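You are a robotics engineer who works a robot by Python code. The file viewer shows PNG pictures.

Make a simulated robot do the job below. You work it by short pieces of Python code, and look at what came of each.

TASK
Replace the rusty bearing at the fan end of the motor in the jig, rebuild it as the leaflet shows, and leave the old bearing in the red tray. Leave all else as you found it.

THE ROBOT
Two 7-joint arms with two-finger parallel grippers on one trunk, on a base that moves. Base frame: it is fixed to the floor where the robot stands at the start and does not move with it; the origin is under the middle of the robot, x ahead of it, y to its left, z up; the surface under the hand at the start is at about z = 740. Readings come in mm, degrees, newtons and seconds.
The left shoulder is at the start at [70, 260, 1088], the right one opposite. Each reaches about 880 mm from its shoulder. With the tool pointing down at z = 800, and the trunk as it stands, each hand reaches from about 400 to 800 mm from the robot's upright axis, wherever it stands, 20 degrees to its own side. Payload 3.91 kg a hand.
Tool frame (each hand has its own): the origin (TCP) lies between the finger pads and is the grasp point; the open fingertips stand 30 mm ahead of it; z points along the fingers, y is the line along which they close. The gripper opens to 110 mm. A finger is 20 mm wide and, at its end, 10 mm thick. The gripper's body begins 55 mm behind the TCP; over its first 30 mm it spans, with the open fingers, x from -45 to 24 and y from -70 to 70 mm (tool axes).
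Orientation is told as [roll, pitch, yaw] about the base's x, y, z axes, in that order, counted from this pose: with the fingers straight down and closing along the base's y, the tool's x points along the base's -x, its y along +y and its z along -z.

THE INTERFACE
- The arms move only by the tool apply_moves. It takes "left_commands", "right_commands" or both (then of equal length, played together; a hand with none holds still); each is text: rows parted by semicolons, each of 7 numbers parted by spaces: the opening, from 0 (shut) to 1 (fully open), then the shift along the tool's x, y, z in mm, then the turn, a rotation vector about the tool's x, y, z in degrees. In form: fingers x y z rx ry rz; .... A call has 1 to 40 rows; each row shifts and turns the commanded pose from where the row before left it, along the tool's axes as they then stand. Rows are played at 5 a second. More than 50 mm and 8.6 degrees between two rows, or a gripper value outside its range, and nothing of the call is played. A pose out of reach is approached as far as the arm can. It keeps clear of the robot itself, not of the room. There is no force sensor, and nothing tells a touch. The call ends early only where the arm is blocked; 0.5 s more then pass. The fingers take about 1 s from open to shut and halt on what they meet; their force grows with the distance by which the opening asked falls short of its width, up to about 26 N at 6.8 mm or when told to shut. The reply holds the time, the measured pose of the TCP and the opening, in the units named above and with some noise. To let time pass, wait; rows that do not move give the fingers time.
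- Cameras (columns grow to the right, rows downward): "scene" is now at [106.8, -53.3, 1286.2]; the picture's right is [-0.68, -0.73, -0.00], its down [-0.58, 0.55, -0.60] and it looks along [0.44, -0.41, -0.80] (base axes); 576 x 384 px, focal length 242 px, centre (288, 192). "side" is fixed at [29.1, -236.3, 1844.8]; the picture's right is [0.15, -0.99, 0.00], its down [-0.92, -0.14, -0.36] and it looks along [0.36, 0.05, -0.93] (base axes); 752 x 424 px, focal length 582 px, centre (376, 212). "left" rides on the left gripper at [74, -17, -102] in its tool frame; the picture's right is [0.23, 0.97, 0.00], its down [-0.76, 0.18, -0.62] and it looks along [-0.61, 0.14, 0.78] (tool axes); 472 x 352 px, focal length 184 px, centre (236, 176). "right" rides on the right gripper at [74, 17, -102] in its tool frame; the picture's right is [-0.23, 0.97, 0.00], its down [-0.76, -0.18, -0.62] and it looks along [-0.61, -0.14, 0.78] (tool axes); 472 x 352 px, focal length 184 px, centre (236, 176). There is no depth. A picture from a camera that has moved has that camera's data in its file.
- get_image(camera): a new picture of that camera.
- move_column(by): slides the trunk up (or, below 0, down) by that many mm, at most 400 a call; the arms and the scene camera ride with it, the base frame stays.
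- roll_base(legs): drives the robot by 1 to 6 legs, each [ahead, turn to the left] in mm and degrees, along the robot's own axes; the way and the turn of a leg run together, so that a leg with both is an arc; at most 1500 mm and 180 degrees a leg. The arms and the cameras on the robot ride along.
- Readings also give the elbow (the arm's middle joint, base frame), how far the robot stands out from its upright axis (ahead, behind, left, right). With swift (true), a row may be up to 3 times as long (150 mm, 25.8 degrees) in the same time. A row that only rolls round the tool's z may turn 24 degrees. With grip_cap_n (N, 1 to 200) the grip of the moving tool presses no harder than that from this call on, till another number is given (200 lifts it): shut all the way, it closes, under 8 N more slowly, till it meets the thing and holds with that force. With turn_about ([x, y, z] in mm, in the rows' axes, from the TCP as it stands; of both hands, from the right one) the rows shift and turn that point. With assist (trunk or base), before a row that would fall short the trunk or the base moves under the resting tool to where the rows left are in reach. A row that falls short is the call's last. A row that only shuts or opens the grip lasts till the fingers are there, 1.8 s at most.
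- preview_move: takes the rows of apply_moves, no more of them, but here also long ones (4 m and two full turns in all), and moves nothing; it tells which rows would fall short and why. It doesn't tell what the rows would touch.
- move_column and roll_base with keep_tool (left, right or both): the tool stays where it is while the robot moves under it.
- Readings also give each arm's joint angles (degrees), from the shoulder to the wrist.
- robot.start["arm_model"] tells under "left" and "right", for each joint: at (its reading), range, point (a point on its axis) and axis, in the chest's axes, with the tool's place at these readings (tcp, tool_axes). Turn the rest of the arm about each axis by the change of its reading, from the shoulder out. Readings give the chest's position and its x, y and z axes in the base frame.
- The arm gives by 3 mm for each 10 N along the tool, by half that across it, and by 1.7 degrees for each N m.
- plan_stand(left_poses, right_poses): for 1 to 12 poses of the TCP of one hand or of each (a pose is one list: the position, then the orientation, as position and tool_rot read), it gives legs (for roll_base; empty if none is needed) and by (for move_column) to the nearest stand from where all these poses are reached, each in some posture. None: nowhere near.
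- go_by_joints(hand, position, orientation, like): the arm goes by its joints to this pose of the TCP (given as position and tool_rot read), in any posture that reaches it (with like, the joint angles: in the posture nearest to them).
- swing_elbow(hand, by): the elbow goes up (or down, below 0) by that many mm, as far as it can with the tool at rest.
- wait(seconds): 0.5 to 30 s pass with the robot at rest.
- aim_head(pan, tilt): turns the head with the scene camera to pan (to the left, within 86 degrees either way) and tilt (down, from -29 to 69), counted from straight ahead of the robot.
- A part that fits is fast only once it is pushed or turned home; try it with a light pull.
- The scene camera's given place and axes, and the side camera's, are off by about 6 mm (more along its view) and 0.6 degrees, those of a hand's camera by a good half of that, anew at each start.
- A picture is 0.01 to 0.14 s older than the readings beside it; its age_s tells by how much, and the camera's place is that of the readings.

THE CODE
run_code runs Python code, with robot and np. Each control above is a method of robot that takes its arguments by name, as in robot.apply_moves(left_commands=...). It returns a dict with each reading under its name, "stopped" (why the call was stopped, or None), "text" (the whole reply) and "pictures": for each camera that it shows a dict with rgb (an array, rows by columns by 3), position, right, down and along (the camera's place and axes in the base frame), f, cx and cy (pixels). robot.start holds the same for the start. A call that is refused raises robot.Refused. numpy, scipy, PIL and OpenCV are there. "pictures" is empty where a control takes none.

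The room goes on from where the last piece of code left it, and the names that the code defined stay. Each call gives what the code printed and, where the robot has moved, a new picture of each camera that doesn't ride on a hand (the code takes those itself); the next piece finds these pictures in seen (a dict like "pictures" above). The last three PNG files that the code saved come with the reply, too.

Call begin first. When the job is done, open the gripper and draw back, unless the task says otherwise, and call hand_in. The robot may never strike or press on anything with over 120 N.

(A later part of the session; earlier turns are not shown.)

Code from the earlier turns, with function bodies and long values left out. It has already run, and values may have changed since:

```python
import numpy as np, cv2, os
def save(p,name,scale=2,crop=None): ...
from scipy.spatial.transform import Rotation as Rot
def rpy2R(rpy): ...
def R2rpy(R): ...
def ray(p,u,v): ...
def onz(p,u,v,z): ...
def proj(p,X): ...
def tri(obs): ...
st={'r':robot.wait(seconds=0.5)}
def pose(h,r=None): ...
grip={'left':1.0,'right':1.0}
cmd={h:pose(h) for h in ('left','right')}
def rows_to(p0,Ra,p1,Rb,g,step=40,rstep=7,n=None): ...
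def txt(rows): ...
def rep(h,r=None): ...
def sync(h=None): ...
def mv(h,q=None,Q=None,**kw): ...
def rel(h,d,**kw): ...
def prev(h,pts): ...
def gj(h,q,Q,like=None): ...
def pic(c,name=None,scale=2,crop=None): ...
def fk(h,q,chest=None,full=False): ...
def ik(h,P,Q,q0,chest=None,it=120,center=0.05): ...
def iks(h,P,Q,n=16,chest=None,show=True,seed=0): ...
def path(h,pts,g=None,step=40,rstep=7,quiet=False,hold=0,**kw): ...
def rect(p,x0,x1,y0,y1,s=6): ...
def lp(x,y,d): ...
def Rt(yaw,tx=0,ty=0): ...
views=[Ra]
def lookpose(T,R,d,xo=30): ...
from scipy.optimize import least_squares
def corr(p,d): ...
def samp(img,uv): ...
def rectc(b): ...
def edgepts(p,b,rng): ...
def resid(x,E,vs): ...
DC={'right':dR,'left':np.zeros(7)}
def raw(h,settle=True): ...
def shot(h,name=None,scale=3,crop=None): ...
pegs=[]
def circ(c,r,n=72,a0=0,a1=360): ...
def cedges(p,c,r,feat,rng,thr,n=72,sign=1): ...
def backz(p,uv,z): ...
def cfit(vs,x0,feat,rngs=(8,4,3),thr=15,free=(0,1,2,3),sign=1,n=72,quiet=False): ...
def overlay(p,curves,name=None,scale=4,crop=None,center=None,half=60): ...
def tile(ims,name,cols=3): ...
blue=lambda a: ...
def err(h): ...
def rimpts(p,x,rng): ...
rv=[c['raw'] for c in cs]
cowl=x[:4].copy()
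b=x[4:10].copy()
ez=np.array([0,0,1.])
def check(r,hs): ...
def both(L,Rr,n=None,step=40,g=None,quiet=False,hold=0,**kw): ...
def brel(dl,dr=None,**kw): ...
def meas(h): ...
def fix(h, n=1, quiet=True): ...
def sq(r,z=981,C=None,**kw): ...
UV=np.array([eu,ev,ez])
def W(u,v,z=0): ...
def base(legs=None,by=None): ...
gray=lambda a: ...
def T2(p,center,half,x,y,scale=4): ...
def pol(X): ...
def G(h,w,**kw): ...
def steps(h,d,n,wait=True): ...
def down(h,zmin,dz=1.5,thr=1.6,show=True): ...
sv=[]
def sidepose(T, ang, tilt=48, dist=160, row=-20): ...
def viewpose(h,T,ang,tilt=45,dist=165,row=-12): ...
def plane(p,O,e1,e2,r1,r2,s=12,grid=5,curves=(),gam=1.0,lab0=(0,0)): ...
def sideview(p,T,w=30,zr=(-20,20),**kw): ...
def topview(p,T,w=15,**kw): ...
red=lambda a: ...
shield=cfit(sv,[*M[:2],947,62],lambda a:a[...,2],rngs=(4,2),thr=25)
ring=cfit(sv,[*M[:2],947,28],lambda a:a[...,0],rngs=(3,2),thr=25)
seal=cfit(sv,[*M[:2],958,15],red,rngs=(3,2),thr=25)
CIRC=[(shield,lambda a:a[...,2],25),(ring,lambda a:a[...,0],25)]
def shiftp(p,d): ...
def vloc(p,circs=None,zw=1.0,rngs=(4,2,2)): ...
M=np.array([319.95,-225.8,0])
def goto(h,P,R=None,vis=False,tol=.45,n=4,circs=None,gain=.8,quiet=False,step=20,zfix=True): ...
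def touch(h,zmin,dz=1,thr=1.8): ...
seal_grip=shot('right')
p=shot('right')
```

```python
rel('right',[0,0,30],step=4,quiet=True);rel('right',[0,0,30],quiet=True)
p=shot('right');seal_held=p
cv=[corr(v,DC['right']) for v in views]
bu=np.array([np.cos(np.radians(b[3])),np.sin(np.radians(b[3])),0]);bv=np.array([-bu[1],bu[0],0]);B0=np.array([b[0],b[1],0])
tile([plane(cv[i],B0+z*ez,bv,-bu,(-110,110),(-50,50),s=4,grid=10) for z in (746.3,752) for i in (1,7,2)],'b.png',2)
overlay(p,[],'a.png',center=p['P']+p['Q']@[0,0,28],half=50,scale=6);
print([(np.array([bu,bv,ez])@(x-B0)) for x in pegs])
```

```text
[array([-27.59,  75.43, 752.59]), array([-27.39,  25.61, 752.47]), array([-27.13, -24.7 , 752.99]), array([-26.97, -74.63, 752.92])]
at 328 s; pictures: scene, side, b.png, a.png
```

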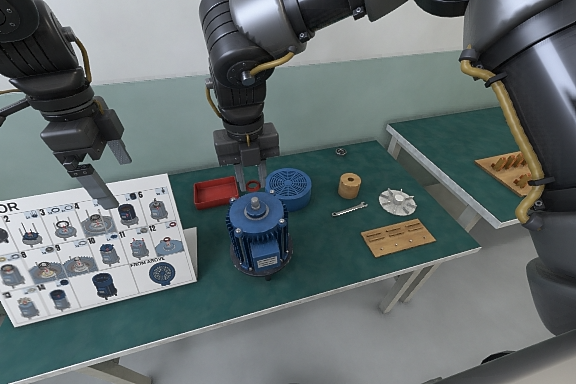

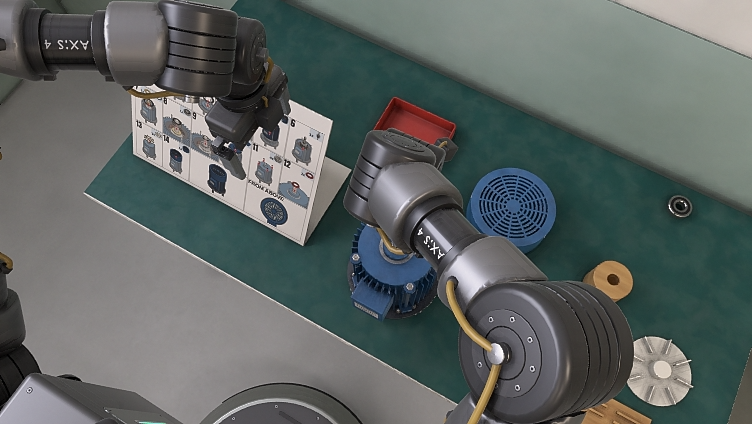

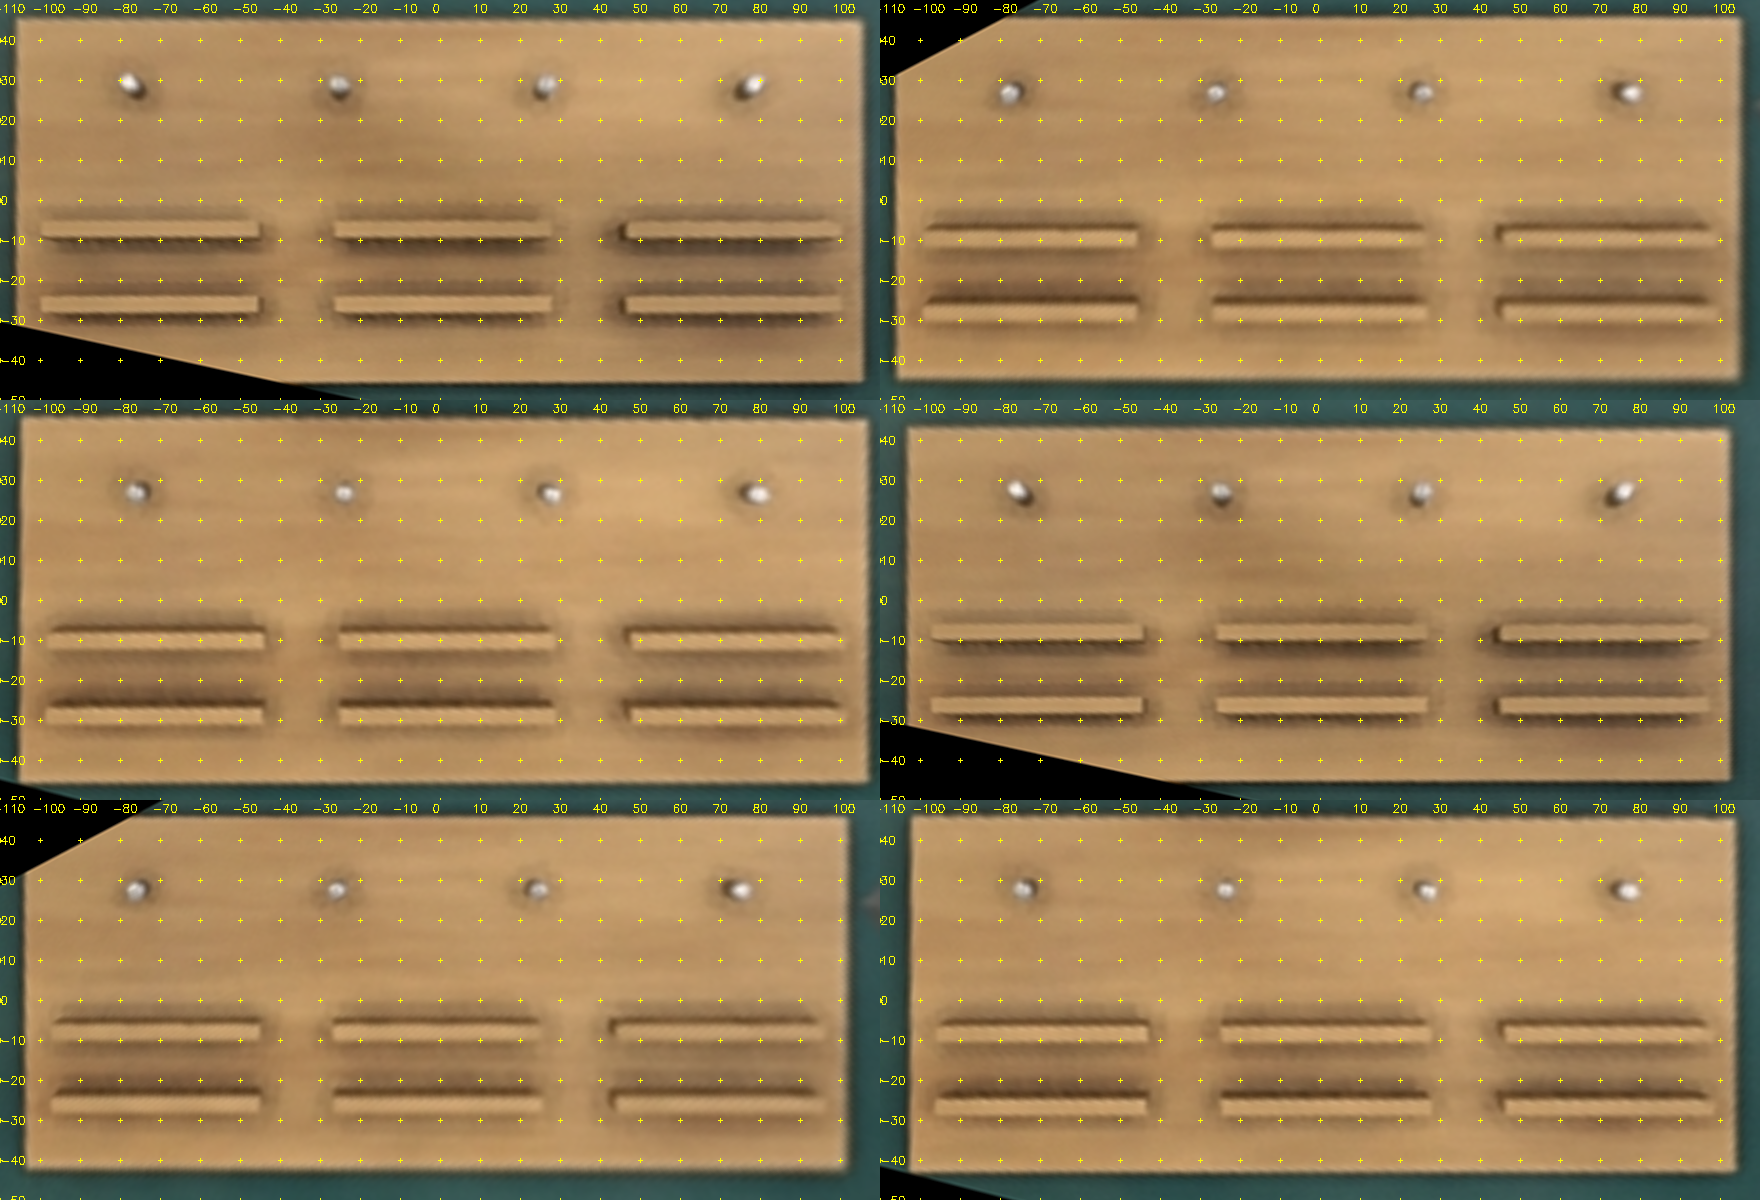

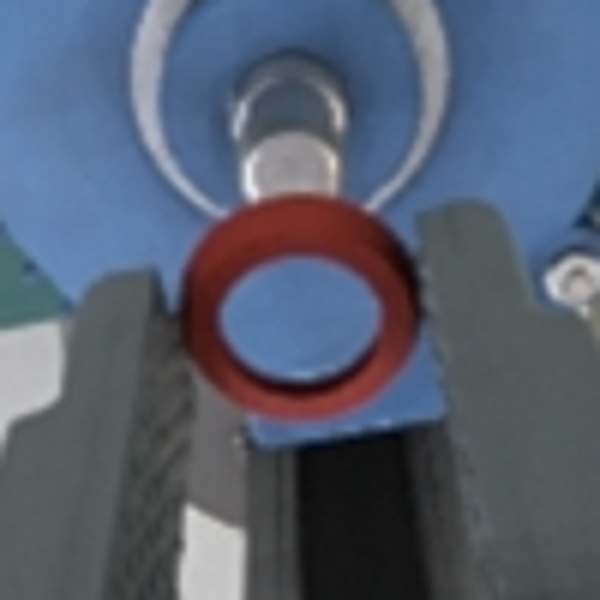

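```python
RAIL=[B0+17.3*bu+k*71*bv for k in (-1,0,1)];RY=69.3
path('right',[(W(350,-300,1055),Rt(110)),(RAIL[0]+900*ez,Rt(RY))],quiet=True)
p=goto('right',RAIL[0]+792*ez,Rt(RY))
mv('right',RAIL[0]+787*ez,quiet=True);touch('right',777)
p=shot('right');overlay(p,[],'a.png',center=p['P']+p['Q']@[0,0,28],half=60,scale=6);print(p['P'])
```

```text
right at [ 115.95 -675.37  792.  ] err [-1.2   0.31 -0.46] [-0.16 -0.12  0.03] it 4
[(786.0, 786.9), (785.0, 785.4), (784.0, 783.6), (783.0, 783.5), (782.0, 783.5), (781.0, 783.4)] [-0.05  1.57  2.4  -0.2  -0.25  0.  ]
[ 116.19 -673.91  783.05]
at 342 s; pictures: scene, side, a.png
```

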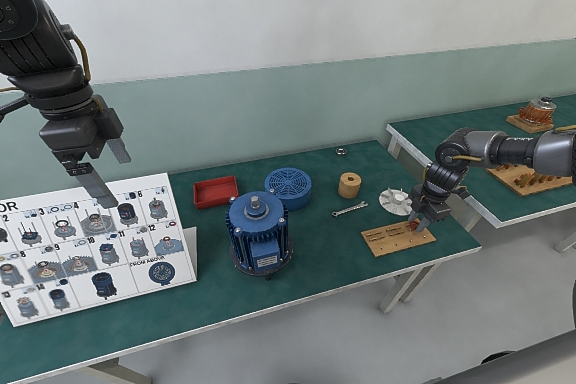

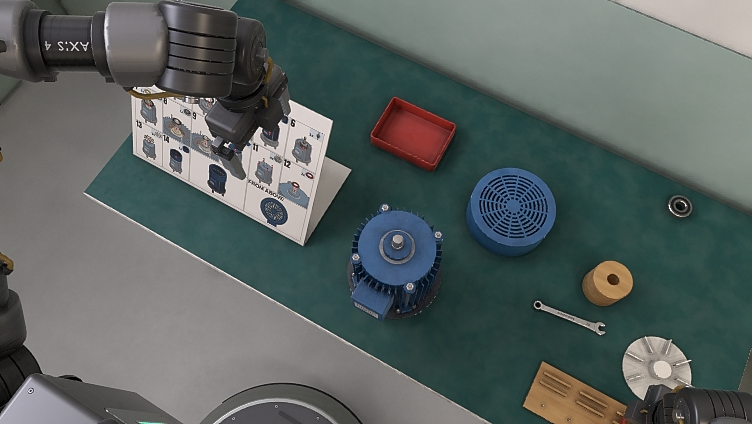

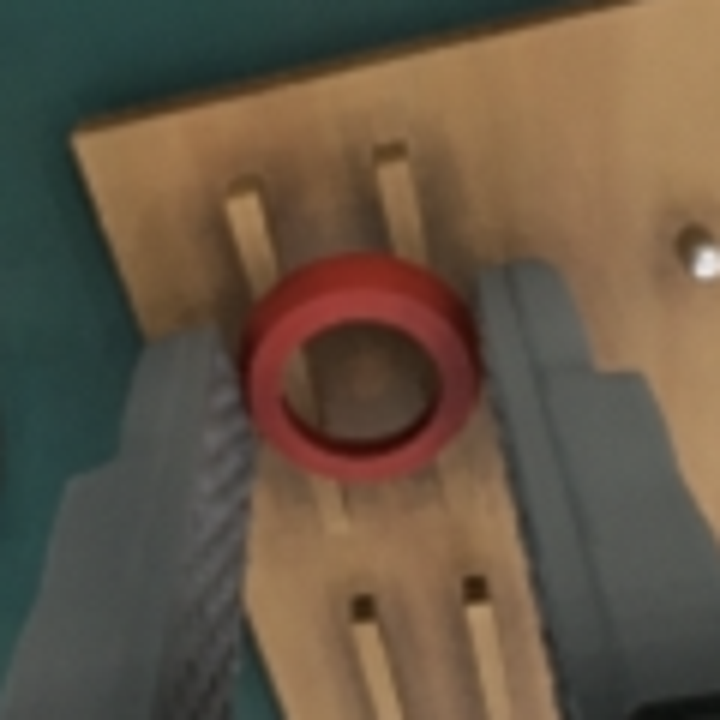

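```python
rel('right',[0,0,2],quiet=True);seal_put=shot('right');G('right',40)
rel('right',[0,0,30],step=10,quiet=True);seal_tab_view=shot('right')
overlay(seal_tab_view,[],'b.png',center=RAIL[0]+757*ez,half=60,scale=6)
path('right',[(RAIL[0]+900*ez,None),(W(350,-300,1050),Rt(110))],quiet=True)
def hexr(th,phi,af=10): # radius of hexagon, flat normal at phi
    return af/2/np.cos(np.radians((th-phi+30)%60-30))
def hexpts(c,phi,af=10,n=60):
    th=np.arange(n)*360/n;return np.array(c)+hexr(th,phi,af)[:,None]*np.c_[np.cos(np.radians(th)),np.sin(np.radians(th)),0*th]
def hexfit(vs,c,phi=None,feat=lambda a:a[...,0],thr=30,freez=False,sign=1):
    c=np.array(c,float);af=10
    for rng in (3.5,2,2):
        E=[cedges(p,c,5.3,feat,rng,thr,48,sign) for p in vs]
        def f(x):
            r=[]
            for p,e in zip(vs,E):
                X=backz(p,e,x[4] if freez else c[2])[:,:2]-x[:2];r.append(np.hypot(*X.T)-hexr(np.degrees(np.arctan2(X[:,1],X[:,0])),x[2],x[3]))
            return np.concatenate(r+[[(x[4]-c[2])*1e-3]])
        s=min([least_squares(f,[*c[:2],ph,af,c[2]],loss='cauchy',f_scale=.2) for ph in ([0,20,40] if phi is None else [phi])],key=lambda s:s.cost)
        c[:2]=s.x[:2];c[2]=s.x[4];af=s.x[3]
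    return c,s.x[2]%60,af,np.median(abs(s.fun)),len(s.fun)
svc=[shiftp(p,vloc(p)[0]) for p in sv]
NUT=[]
for a in np.radians([24.4,114.4,204.4,294.4]):
    n0=M+69.5*np.array([np.cos(a),np.sin(a),0])+951.3*ez
    vs=sorted(svc,key=lambda p:np.linalg.norm(p['position']-n0))[:3]
    o=hexfit(vs,n0,freez=True);print(o,np.array(pol(o[0])));NUT.append(o[0])
print(np.mean(NUT,0))
```

```text
right grip 40 -> 39.9 err [ 0.15  1.37  0.2  -0.16 -0.15  0.  ]
(array([ 383.45, -196.92,  950.73]), np.float64(10.117217078887123), np.float64(10.508964767183949), np.float64(0.09216381284915087), 145) [ 69.76  24.46 950.73]
(array([ 291.07, -162.13,  951.01]), np.float64(10.274952151830165), np.float64(10.417719106545377), np.float64(0.0799037475272284), 145) [ 69.92 114.4  951.01]
(array([ 256.18, -254.5 ,  950.27]), np.float64(10.102163210582066), np.float64(10.464041367560904), np.float64(0.09166382547514562), 145) [  69.93 -155.77  950.27]
(array([ 348.68, -289.36,  950.39]), np.float64(9.730484359397328), np.float64(10.55258461667171), np.float64(0.14489116350140563), 145) [ 69.75 -65.67 950.39]
[ 319.84 -225.73  950.6 ]
at 349 s; pictures: scene, side, b.png
```

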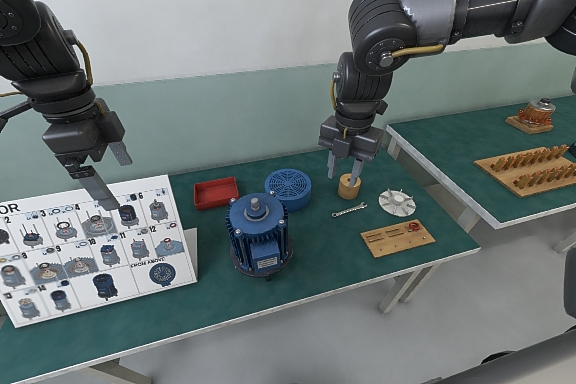

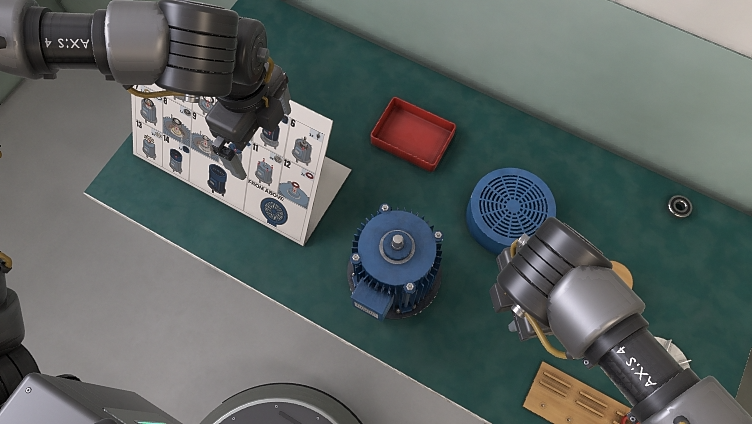

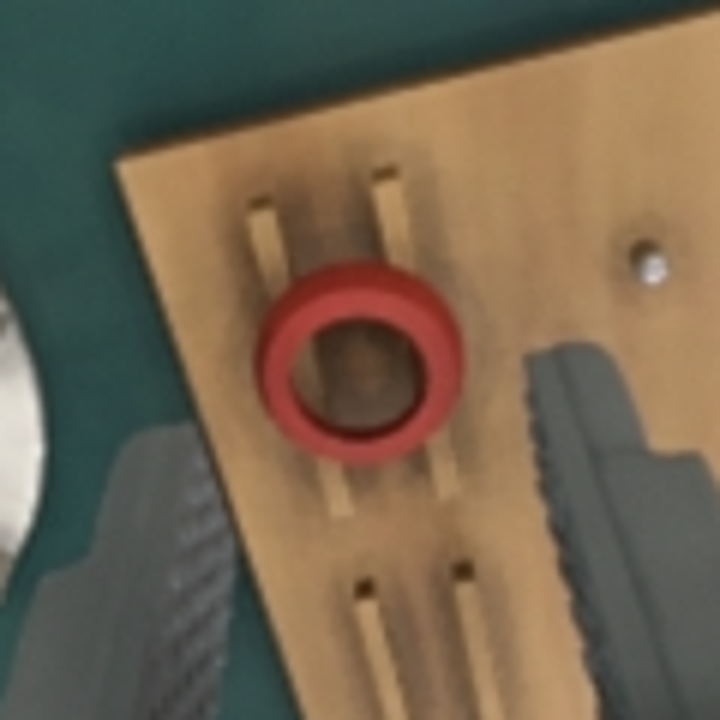

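```python
M=np.array([319.88,-225.75,0])
NUT=[M+69.9*np.array([np.cos(a),np.sin(a),0]) for a in np.radians(24.35+90*np.arange(4))]
mv('right',NUT[3]+1030*ez,Rt(100),g=22/110,quiet=True)
p=goto('right',NUT[3]+990*ez,Rt(100),vis=True)
p=goto('right',NUT[3]+977.8*ez,Rt(100),vis=True,n=2);rep('right')
G('right',0,grip_cap_n=200)
ims=[]
p=shot('right');ims.append(overlay(p,[hexpts(NUT[3]+951.3*ez,10)],center=NUT[3]+951*ez,half=30,scale=10))
for y in (105,110,120):
    mv('right',None,Rt(y),quiet=True,rstep=3);p=shot('right');print(y,err('right'),st['r']['right_width'])
    ims.append(overlay(p,[hexpts(NUT[3]+951.3*ez,10)],center=NUT[3]+951*ez,half=30,scale=10))
tile(ims,'a.png',2)
```

```text
right at [ 348.7  -289.43  990.  ] err [-0.1   0.16 -0.54] [ 0.1   0.05 -0.32] it 4
right at [ 348.7  -289.43  977.8 ] err [ 0.36 -0.98  0.51] [0.13 0.04 0.21] it 2
right pos [ 350.  -289.8  978. ] rot [  0.   -0.2 100.1] w 21.6 j [ 113.    7. -116.   84.  -69.   25.   45.] el [ 146. -415. 1301.] stop None
right grip 0 -> 9.1 err [-0.3  -0.47  0.2   0.18  0.13  0.1 ]
105 [-0.2  -0.67  0.6   0.04  0.22  0.2 ] 9.1
110 [-0.3  -0.57  0.6  -0.06 -0.13 -0.1 ] 9.1
120 [-0.2  -0.67  0.5  -0.04 -0.14 -0.1 ] 9.1
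at 366 s; pictures: scene, side, a.png
```

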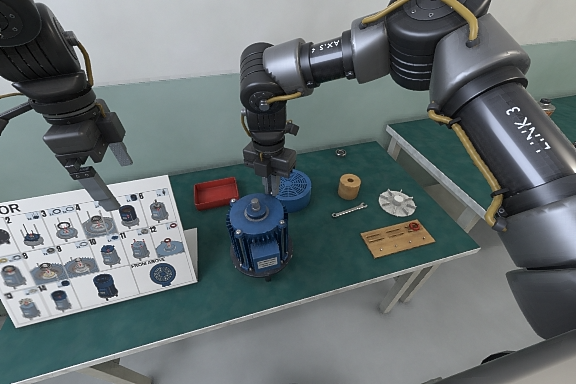

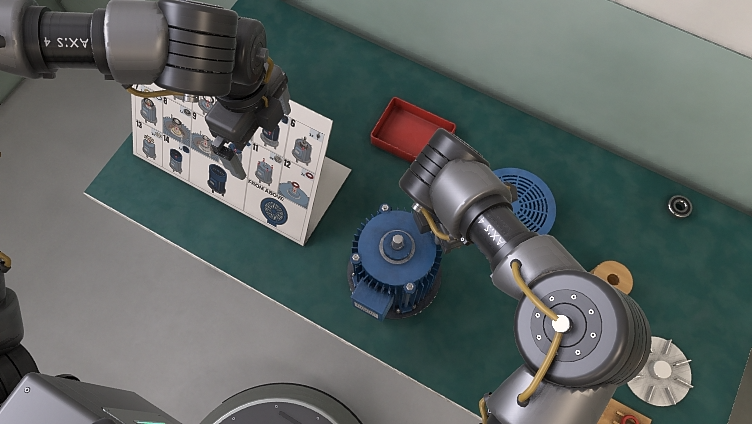

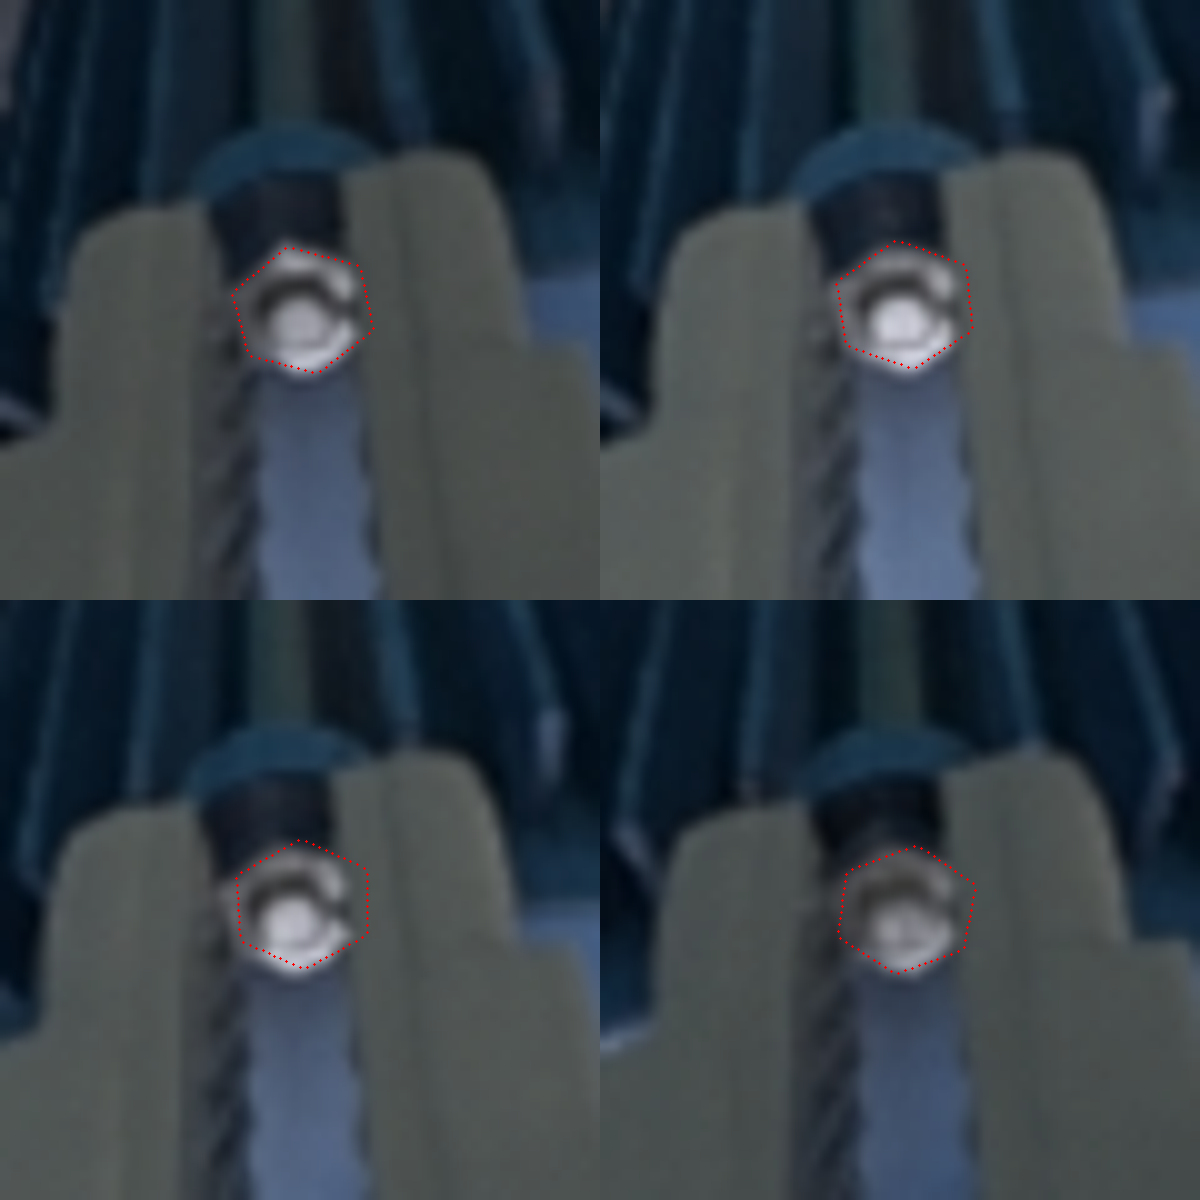

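```python
def yawof(h): return R2rpy(cmd[h][1])[2]%360
def roll(h,deg,per=20,**kw):
    n=int(np.ceil(abs(deg)/per));rows=[[grip[h],0,0,0,0,0,-deg/n]]*n
    for i in range(0,n,40): check(robot.apply_moves(**{h+'_commands':txt(rows[i:i+40])},**kw),[h])
    cmd[h]=(cmd[h][0],cmd[h][1]@Rot.from_rotvec([0,0,-deg],degrees=True).as_matrix())
def Gq(h,w,**kw):
    grip[h]=w/110;check(robot.apply_moves(**{h+'_commands':txt([[grip[h],0,0,0,0,0,0]]*2)},**kw),[h]);return st['r'][h+'_width']
def nutim(p,T,phi=None,half=22,scale=9):
    return overlay(p,[] if phi is None else [hexpts(T,phi)],center=p['P']+p['Q']@[0,0,26],half=half,scale=scale)
turns={0:0,1:0,2:0,3:20}
roll('right',190);turns[3]+=190;rep('right');print(err('right'))
ims=[]
for k in range(2):
    Gq('right',20);roll('right',-300,24);p=shot('right');ims.append(nutim(p,NUT[3]+951.3*ez))
    print('open',err('right'),st['r']['right_joint angles'])
    rel('right',[0,0,.7],quiet=True)
    w=Gq('right',0);roll('right',300);turns[3]+=300;print(w,st['r']['right_width'],err('right'),st['r']['right_joint angles'])
Gq('right',20);roll('right',-300,24);p=shot('right');ims.append(nutim(p,NUT[3]+951.3*ez))
lp_,lR=viewpose('left',NUT[3]+952*ez,100,tilt=45,dist=260,row=-5);print(UV@lp_,lp_)
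tile(ims,'a.png')
```

```text
right pos [ 348.3 -289.5  978.3] rot [ -0.3   0.5 -49.8] w 9.1 j [ 121.    2. -133.   87.  -49.   33. -156.] el [ 138. -380. 1342.] stop None
[-0.4  -0.07  0.5   0.19  0.55  0.2 ]
open [ 1.3  -0.57  0.9  -0.2  -0.03 -0.2 ] [111.3, 7.0, -114.1, 83.1, -71.5, 23.4, 134.3]
9.3 9.3 [ 0.4  -0.27  0.7  -0.06  0.08  0.1 ] [120.9, 2.3, -132.7, 87.8, -49.9, 32.3, -156.2]
open [ 0.7  -0.17  0.2  -0.03  0.2  -0.1 ] [112.1, 6.9, -115.3, 83.7, -70.1, 24.3, 134.8]
8.9 8.9 [ 0.9   0.03  0.    0.14 -0.01  0.1 ] [121.7, 1.9, -134.2, 88.2, -47.9, 32.9, -155.3]
[349.53 -49.9  986.32] [ 311.39 -166.44  986.32]
at 391 s; pictures: scene, side, a.png
```

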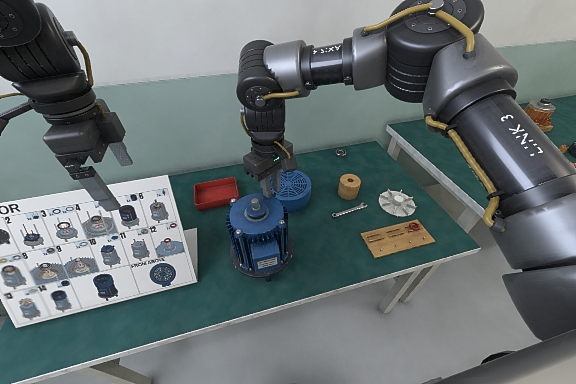

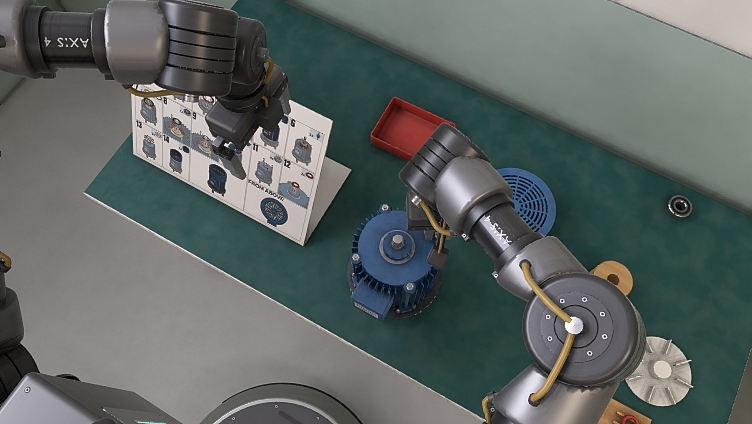

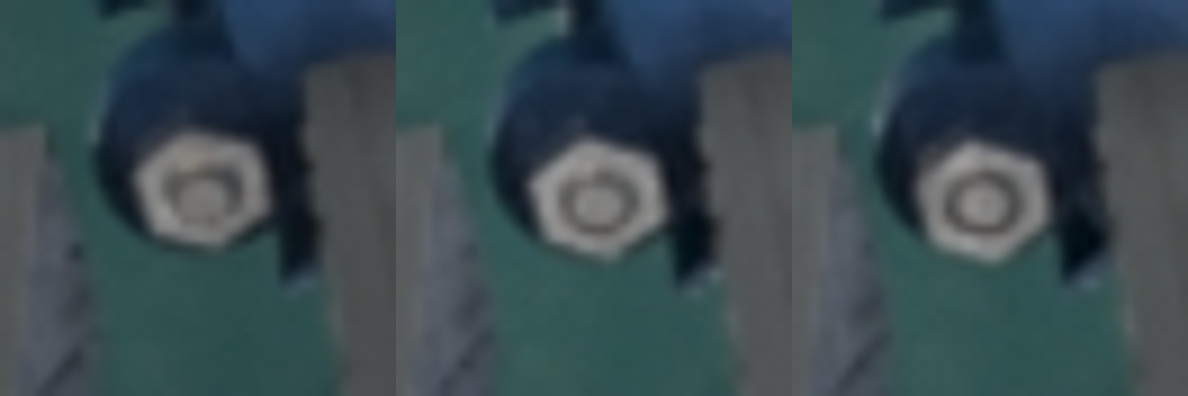

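```python
def pulltest(h,d=3.5):
    z0=pose(h)[0][2];rel(h,[0,0,d],quiet=True,step=2);z1=pose(h)[0][2];return z1-z0
def unscrew(i,nmax=8,pullfrom=3.0,y0=10):
    h='right';ims=[]
    for k in range(nmax):
        z=977.6+turns[i]/360
        goto(h,NUT[i]+z*ez,None,tol=.7,n=2,quiet=True)
        w=Gq(h,0);roll(h,150);rel(h,[0,0,.8],quiet=True);roll(h,150);turns[i]+=300;w2=st['r']['right_width']
        dz=None
        if turns[i]/360>pullfrom:
            dz=pulltest(h)
            if dz>1.8:
                dz2=pulltest(h,3);print('turns %.2f'%(turns[i]/360),w,w2,'pull',round(dz,1),round(dz2,1),'FREE?',st['r']['right_width']);break
            rel(h,[0,0,-3.5],quiet=True)
        print('turns %.2f'%(turns[i]/360),w,w2,'pull',dz and round(dz,1),err(h)[:3])
        Gq(h,20);roll(h,-300,24);ims.append(nutim(shot(h),None))
    ims.append(nutim(shot(h),None));tile(ims,'a.png',4)
unscrew(3)
```

```text
turns 3.08 9.3 9.3 pull 0.1 [-0.5   0.43 -0.15]
turns 3.92 9.4 9.4 pull 0.1 [-0.8   0.53 -0.88]
turns 4.75 9.0 9.0 pull 0.1 [-0.1   0.73  0.08]
turns 5.58 9.3 9.3 pull 3.0 4.1 FREE? 9.3
at 440 s; pictures: scene, side, a.png
```

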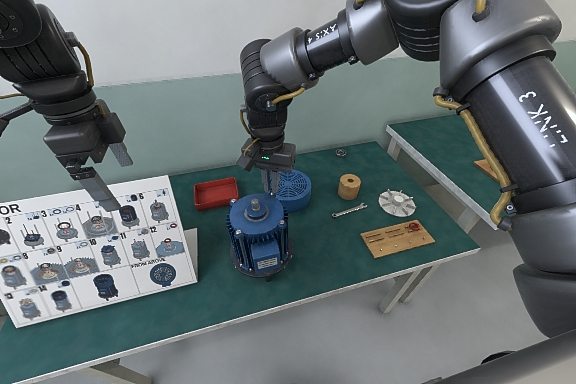

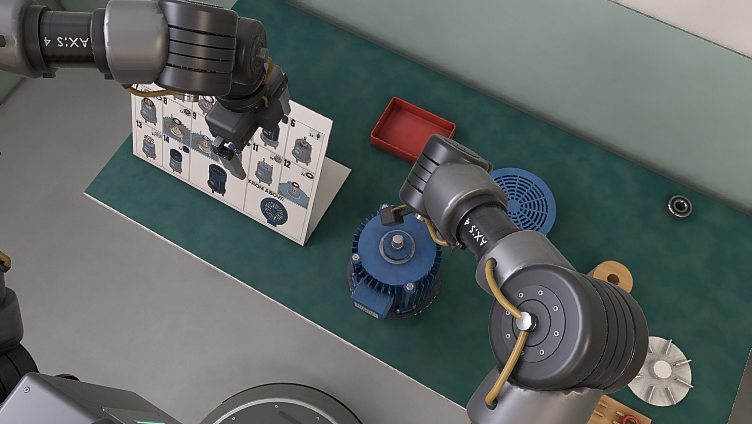

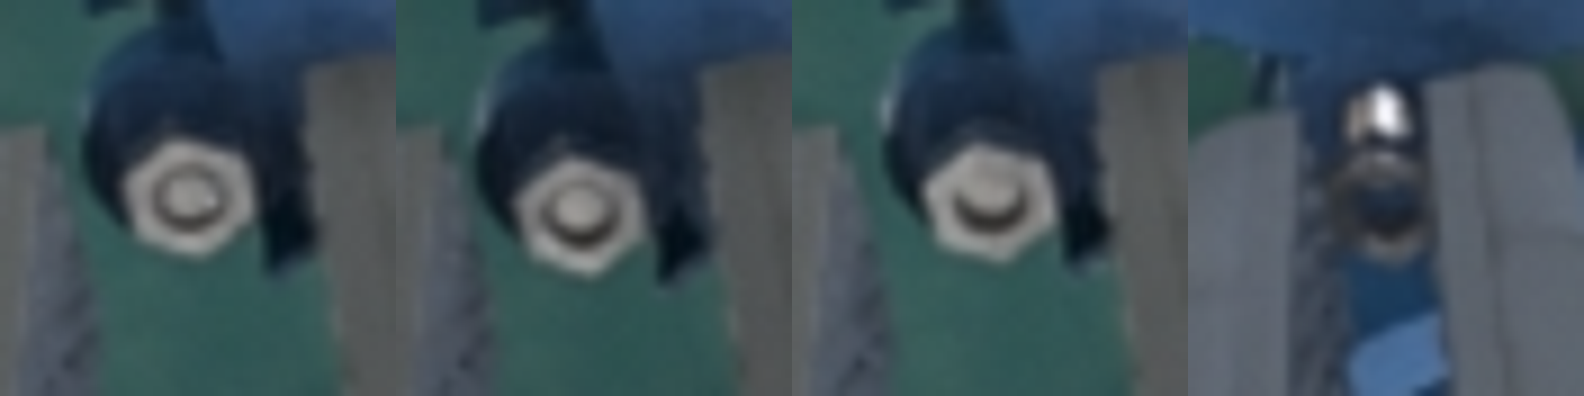

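```python
rel('right',[0,0,50],quiet=True);roll('right',-150)
print(yawof('right'))
PEG=[B0-27.3*bu+k*bv for k in (75.3,25.3,-24.7,-74.7)]
path('right',[(W(330,-300,1030),None),(PEG[0]+900*ez,None)],quiet=True)
p=goto('right',PEG[0]+805*ez,Rt(160))
def toolview(p,z,w=12,s=20,c=(0,0),**kw):
    Q=p['Q'];return plane(p,p['P']+Q@[c[0],c[1],z],Q[:,1],Q[:,0],(-w,w),(-w,w),s=s,**kw)
tile([toolview(p,26.3,grid=2),topview(p,PEG[0]+753*ez,12,s=20,grid=2),topview(p,PEG[1]+753*ez,12,s=20,grid=2),overlay(p,[],center=p['P']+p['Q']@[0,0,28],half=60,scale=5)],'a.png',4)
```

```text
159.99999999999997
right at [ 125.83 -522.74  805.  ] err [-0.45  1.62 -1.52] [ 0.07 -0.09 -0.11] it 4
at 452 s; pictures: scene, side
```

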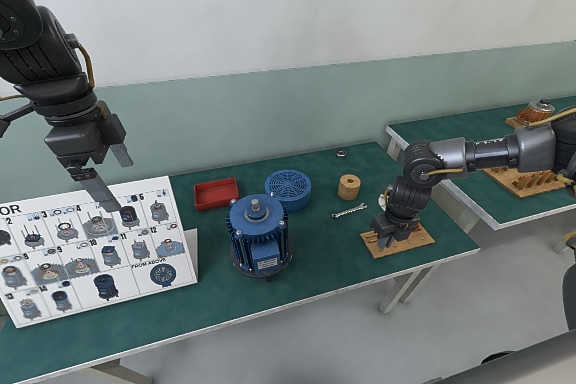

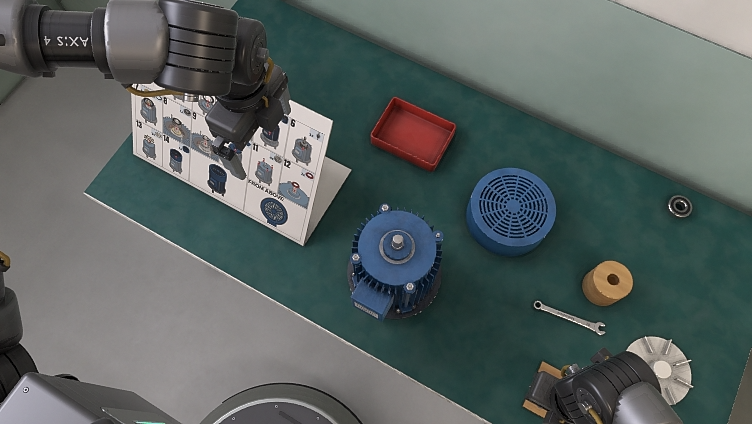

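View /workdir/runs/start0/a.png

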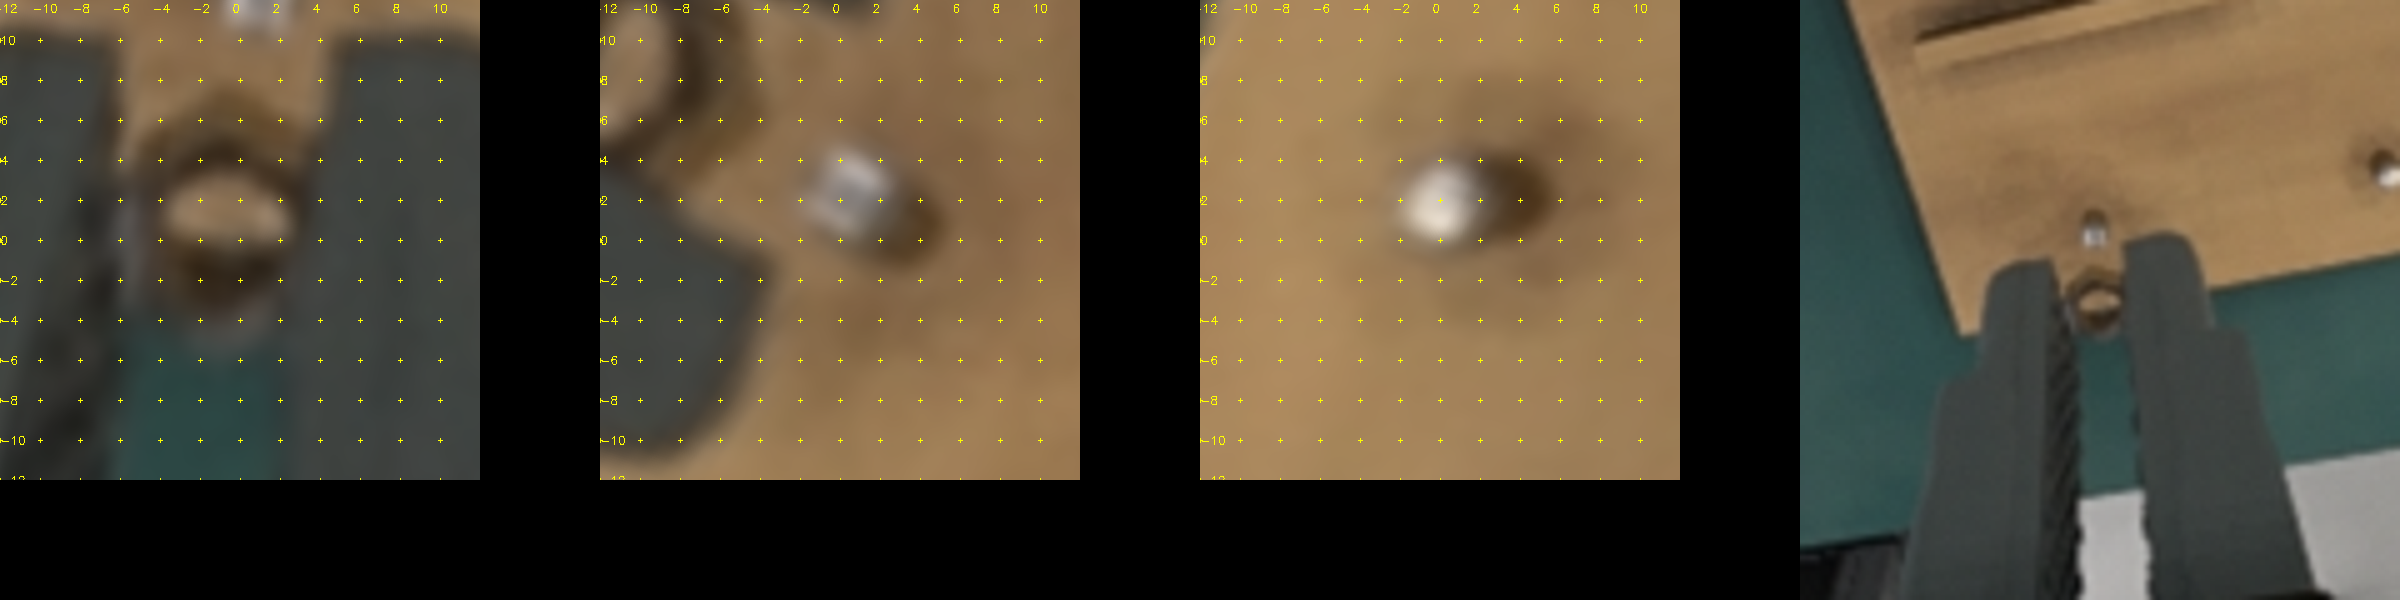

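```python
def wig(h,amps=(3,2.2,1.6,1.1,.7,.4),dirs=None,rep_=1):
    R=cmd[h][1];rows=[];cur=np.zeros(3)
    dirs=dirs or [np.array([1,0,.5]),np.array([0,1,-.5])]
    for a in amps:
        for d in (dirs[0],dirs[1],-dirs[0],-dirs[1]):
            t=a*d;rows.append([grip[h],*(R.T@(t-cur)),0,0,0]);cur=t
    rows.append([grip[h],*(R.T@(-cur)),0,0,0])
    check(robot.apply_moves(**{h+'_commands':txt(rows)}),[h])
T=PEG[0]+805*ez;rg=np.random.default_rng(1)
for mode in ('plain','wig','down'):
    es=[]
    for i in range(6):
        d=rg.normal(size=3);d*=6/np.linalg.norm(d);mv('right',T+d,quiet=True)
        if mode=='down': mv('right',T+8*ez,quiet=True)
        mv('right',T,quiet=True)
        if mode=='wig': wig('right')
        es.append(shot('right')['P']-T)
    print(mode,np.mean(es,0),np.std(es,0));print(np.array(es).T)
```

```text
plain [-0.57  0.4  -1.68] [0.76 0.36 0.38]
[[ 0.79 -0.7  -0.52 -1.79 -0.8  -0.42]
 [ 0.74  0.5   0.8   0.13  0.48 -0.24]
 [-2.09 -1.25 -1.34 -2.29 -1.56 -1.54]]
wig [-0.77  0.98 -1.22] [0.62 0.48 0.57]
[[-0.96 -1.41 -0.08 -1.   -1.4   0.21]
 [ 0.27  0.53  1.2   1.7   1.27  0.93]
 [-1.2  -0.59 -1.44 -2.15 -1.49 -0.45]]
down [-0.81  1.06 -1.46] [0.48 0.73 0.56]
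[[-0.64 -0.9  -1.33 -1.03  0.17 -1.11]
 [ 2.26  0.55  1.    0.47  1.79  0.31]
 [-2.38 -1.84 -1.32 -1.36 -1.32 -0.55]]
at 519 s; pictures: scene, side
```

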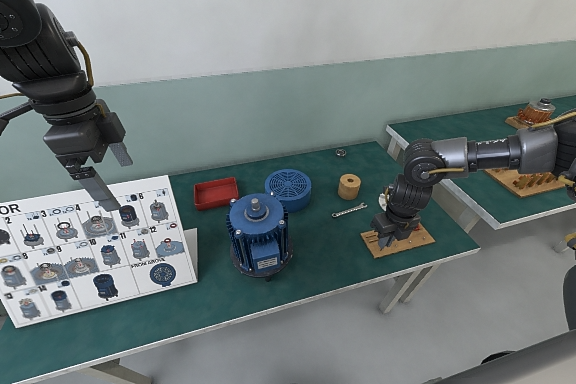

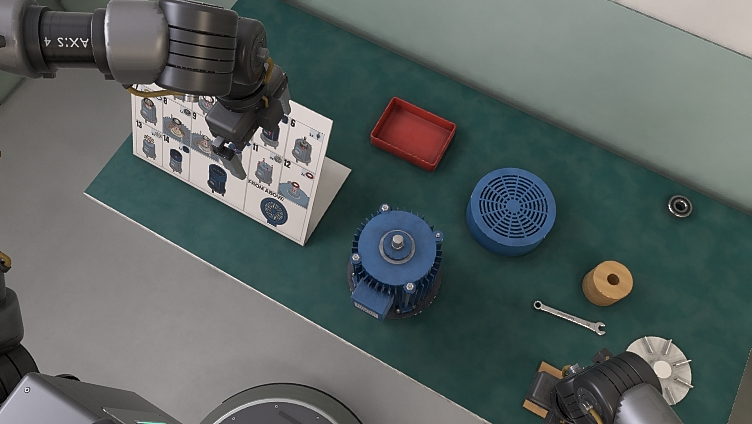

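```python
def goto(h,P,R=None,loc=None,tol=.45,n=4,gain=.65,quiet=False,step=20,back=5,ztol=.7):
    P=np.array(P,float);R=cmd[h][1] if R is None else R
    mv(h,P,R,quiet=True,step=step)
    for i in range(n+1):
        p=shot(h)
        if loc is not None:
            d,nn,res=loc(p)
            if np.abs(d).max()<3 and sum(nn)>25: p=shiftp(p,d)
            else: print('loc rejected',d,nn)
        e=p['P']-P
        er=np.degrees(Rot.from_matrix(p['Q']@R.T).as_rotvec())
        if (np.hypot(*e[:2])<tol and abs(e[2])<ztol and np.abs(er).max()<.4) or i==n: break
        cmd[h]=(P+gain*e,Rot.from_rotvec(er*gain*(np.abs(er)>.15),degrees=True).as_matrix()@R)
        path(h,[(P+back*ez,R),(P,R)],quiet=True)
    if not quiet: print(h,'at',P,'err',e,er,'it',i)
    return p
def mvy(h,P,yaw,tx=0,ty=0,**kw):
    # go to a yaw in the range -10..330 without wrapping the wrist
    y0=(yawof(h)+15)%360-15;p0=cmd[h][0];P=p0 if P is None else np.array(P,float)
    k=int(abs(yaw-y0)//120)+1
    return path(h,[(p0+(P-p0)*j/k,Rt(y0+(yaw-y0)*j/k,*((tx,ty) if j==k else (0,0)))) for j in range(1,k+1)],**kw)
cmd['right']=(cmd['right'][0]+[-.7,.8,-1.4],cmd['right'][1])
pv=[]
C_=(PEG[1]+PEG[2])/2
for yaw,z,tx,ty,xo in [(160,800,0,0,25),(160,830,0,0,25),(160,815,0,22,25),(160,815,0,-20,25),(160,815,20,0,25),(160,815,-20,0,25),(110,800,0,0,25),(70,800,0,0,20),(70,830,0,0,20),(20,800,0,0,25),(70,810,0,0,25),(200,800,0,0,25),(250,800,0,0,25),(250,830,0,0,25),(280,805,0,0,25),(200,815,0,0,25)]:
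    R=Rt(yaw,tx,ty)
    try: mvy('right',lookpose(C_+753*ez,R,z-753,xo),yaw,tx,ty,quiet=True)
    except RuntimeError: pass
    pv.append(raw('right'))
tile([v['rgb'][:200,60:420] for v in pv],'c.png',4)
```

```text
at 555 s; pictures: scene, side, c.png
```

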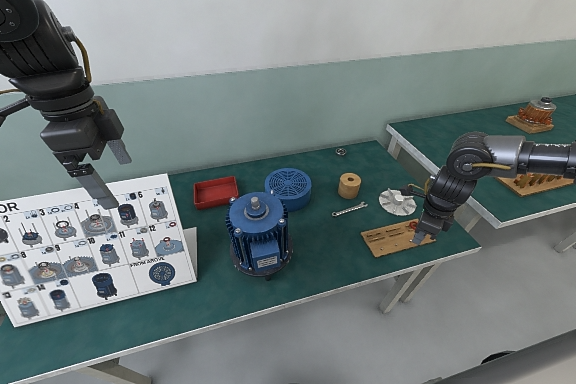

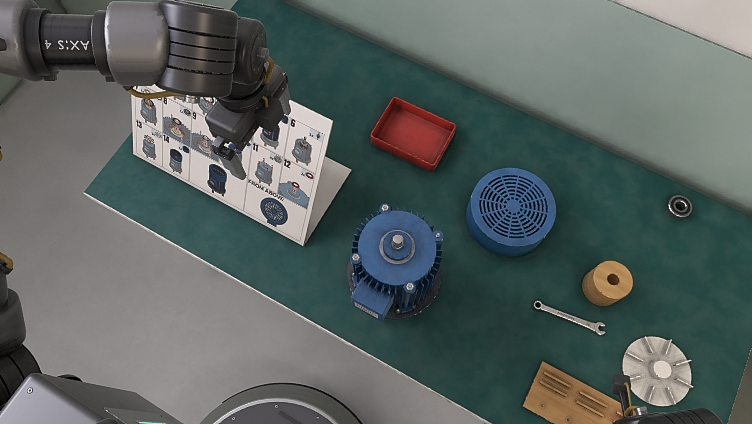

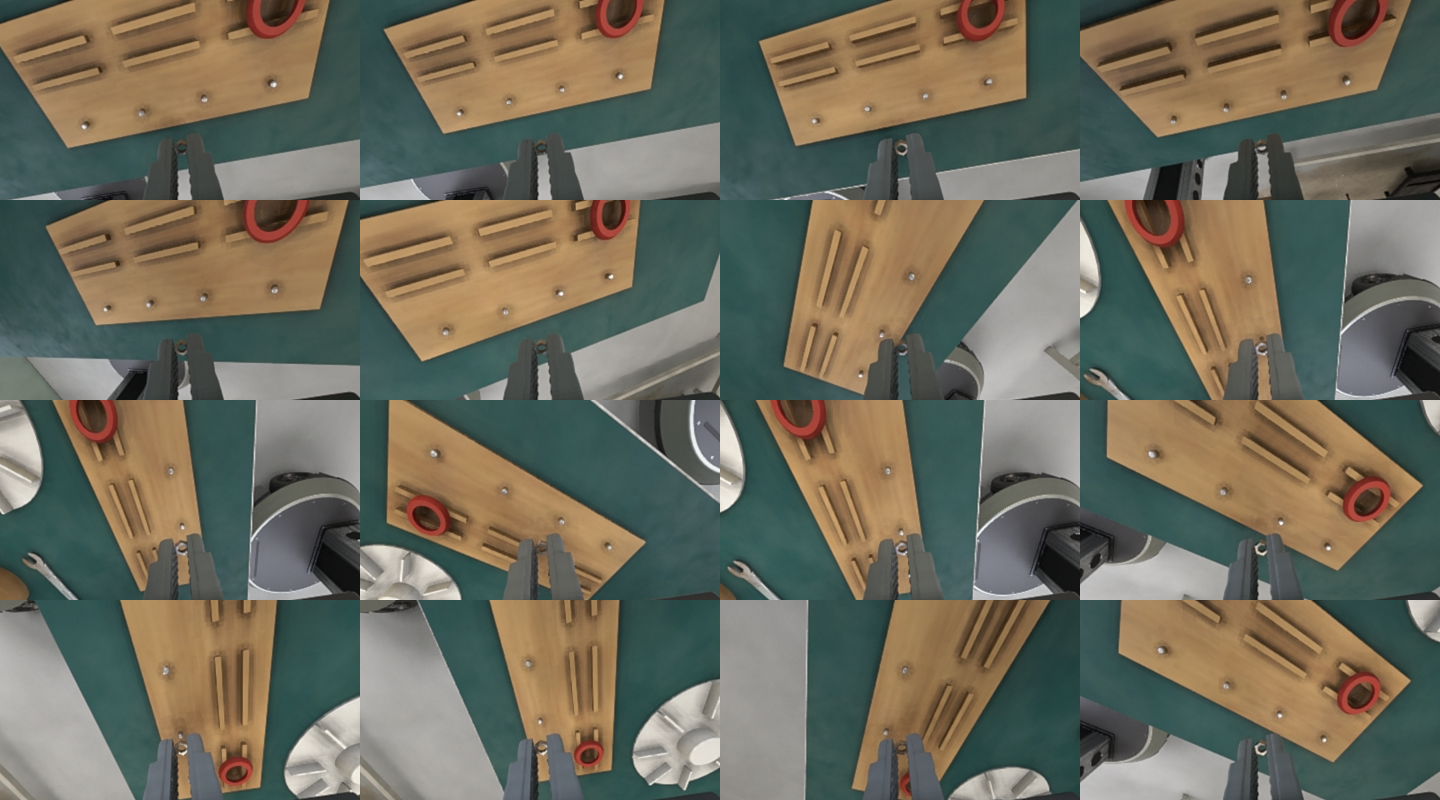

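```python
from scipy.sparse import lil_matrix
def calib(sets,d0,x0,fix_f=True):
    # sets: list of (kind, rawview, param index or indices, edge points)
    nv=len(sets);ng=len(x0)
    def rv_(k,x):
        kind,p,idx,E=sets[k];d=x[:7];g=x[9:9+ng];nz=x[9+ng+6*k:9+ng+6*k+6]
        q=corr(p,d);Rn=Rot.from_rotvec(nz[3:]*.04,degrees=True).as_matrix();q['position']=q['position']+nz[:3]*.36
        for key in ('right','down','along'): q[key]=Rn@q[key]
        def und(e):
            c=np.array([p['cx'],p['cy']]);w=(e-c)/p['f'];return c+(e-c)*(1+x[8]/100*(w**2).sum(1))[:,None]
        r=[]
        if kind=='b':
            e=E;cs_=rectc(g[idx]);uv=proj(q,cs_);kk=e[:,0].astype(int);A=uv[kk];D=uv[(kk+1)%4]-A;D/=np.linalg.norm(D,axis=1)[:,None]
            w=und(e[:,1:])-A;s_=D[:,0]*w[:,1]-D[:,1]*w[:,0];w0=uv.mean(0)-A;s_*=-np.sign(D[:,0]*w0[:,1]-D[:,1]*w0[:,0]);r.append(s_-x[7])
        else:
            for i,e in zip(idx,E):
                c=g[i];X=backz(q,und(e),c[2]);sc=p['f']/((X-q['position'])@q['along'])
                r.append((np.linalg.norm(X[:,:2]-c[:2],axis=1)-c[3])*sc*.9-x[7])
        r=np.concatenate(r)/.3;r=np.sign(r)*np.sqrt(2*np.log1p(r*r/2))
        return np.r_[r,nz]
    x=np.r_[d0,0.2,0,x0,np.zeros(6*nv)]
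    L=[len(rv_(k,x)) for k in range(nv)];S=lil_matrix((sum(L)+3,len(x)),dtype=int);o=0
    for k in range(nv): S[o:o+L[k],:9+ng]=1;S[o:o+L[k],9+ng+6*k:9+ng+6*k+6]=1;o+=L[k]
    S[o:,:9]=1
    F=lambda x:np.concatenate([rv_(k,x) for k in range(nv)]+[[x[6]*(50 if fix_f else .3),x[7]/.5,x[8]*(50 if fix_f else .3)]])
    from scipy.optimize._numdiff import approx_derivative
    for it in range(14):
        r=F(x);J=approx_derivative(F,x,method='2-point',abs_step=1e-4,sparsity=S).toarray();H=J.T@J+1e-6*np.eye(len(x));dx=-np.linalg.solve(H,J.T@r);x=x+dx*(1 if it<3 else .8)
    print('cam',x[:9],'sd',np.sqrt(np.diag(np.linalg.inv(H)))[:9],'\n g',x[9:9+ng],'cost',(F(x)**2).mean(),'noise rms',x[9+ng:].reshape(-1,6).std(0))
    return x
d=DC['right'];g0=np.r_[b,b,cowl,shield,ring];sets=[]
for p in views: sets.append(('b',p,slice(0,6),edgepts(corr(p,d),b,3.5)))
for p in pv: sets.append(('b',p,slice(6,12),edgepts(corr(p,d),b,5)))
for p in rv: sets.append(('c',p,[slice(12,16)],[rimpts(corr(p,d),cowl,3)]))
for p in sv+[seal_held]: sets.append(('c',p['raw'],[slice(20,24)],[cedges(p,ring[:3],ring[3],lambda a:a[...,0],2.5,25,n=72)]))
print([len(s[3]) for s in sets if s[0]=='b'])
g0[16:20]=shield
x1=calib(sets,d,g0);x2=calib(sets,d,g0,False)
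```

```text
[54, 48, 56, 49, 37, 39, 39, 51, 38, 50, 35, 39, 45, 38, 40, 44, 40, 40, 38, 30, 20, 24, 50, 22, 37, 25, 26, 24, 36]
cam [-5.02 -0.06  5.21  0.03  0.08 -0.09  0.    0.18 -0.  ] sd [0.36 0.7  1.21 0.07 0.15 0.17 0.02 0.13 0.02] 
 g [  124.98  -602.81   745.77   -20.69    91.02   212.21  1576.04  3434.01   746.66   -20.75    78.59 -8364.82   319.98  -225.92   995.8     83.75   319.99
  -225.74   944.86    64.25   319.9   -225.99   944.97    29.28] cost 4.876164496662302 noise rms [0.62 0.83 0.74 0.4  0.33 0.14]
cam [-5.11  0.44  4.25  0.03  0.13 -0.12  0.1   0.15  0.02] sd [0.24 0.53 1.06 0.06 0.08 0.07 0.28 0.09 0.16] 
 g [  124.98  -602.8    746.05   -20.64    91.36   212.9   1792.01  3815.85   746.57   -20.67    91.25 -9230.48   319.99  -225.9    996.36    83.96   319.99
  -225.74   944.86    64.25   319.89  -225.98   945.62    29.35] cost 1.740709562331826 noise rms [0.76 0.94 0.87 0.43 0.36 0.19]
at 555 s; pictures: none, as the robot has not moved
```

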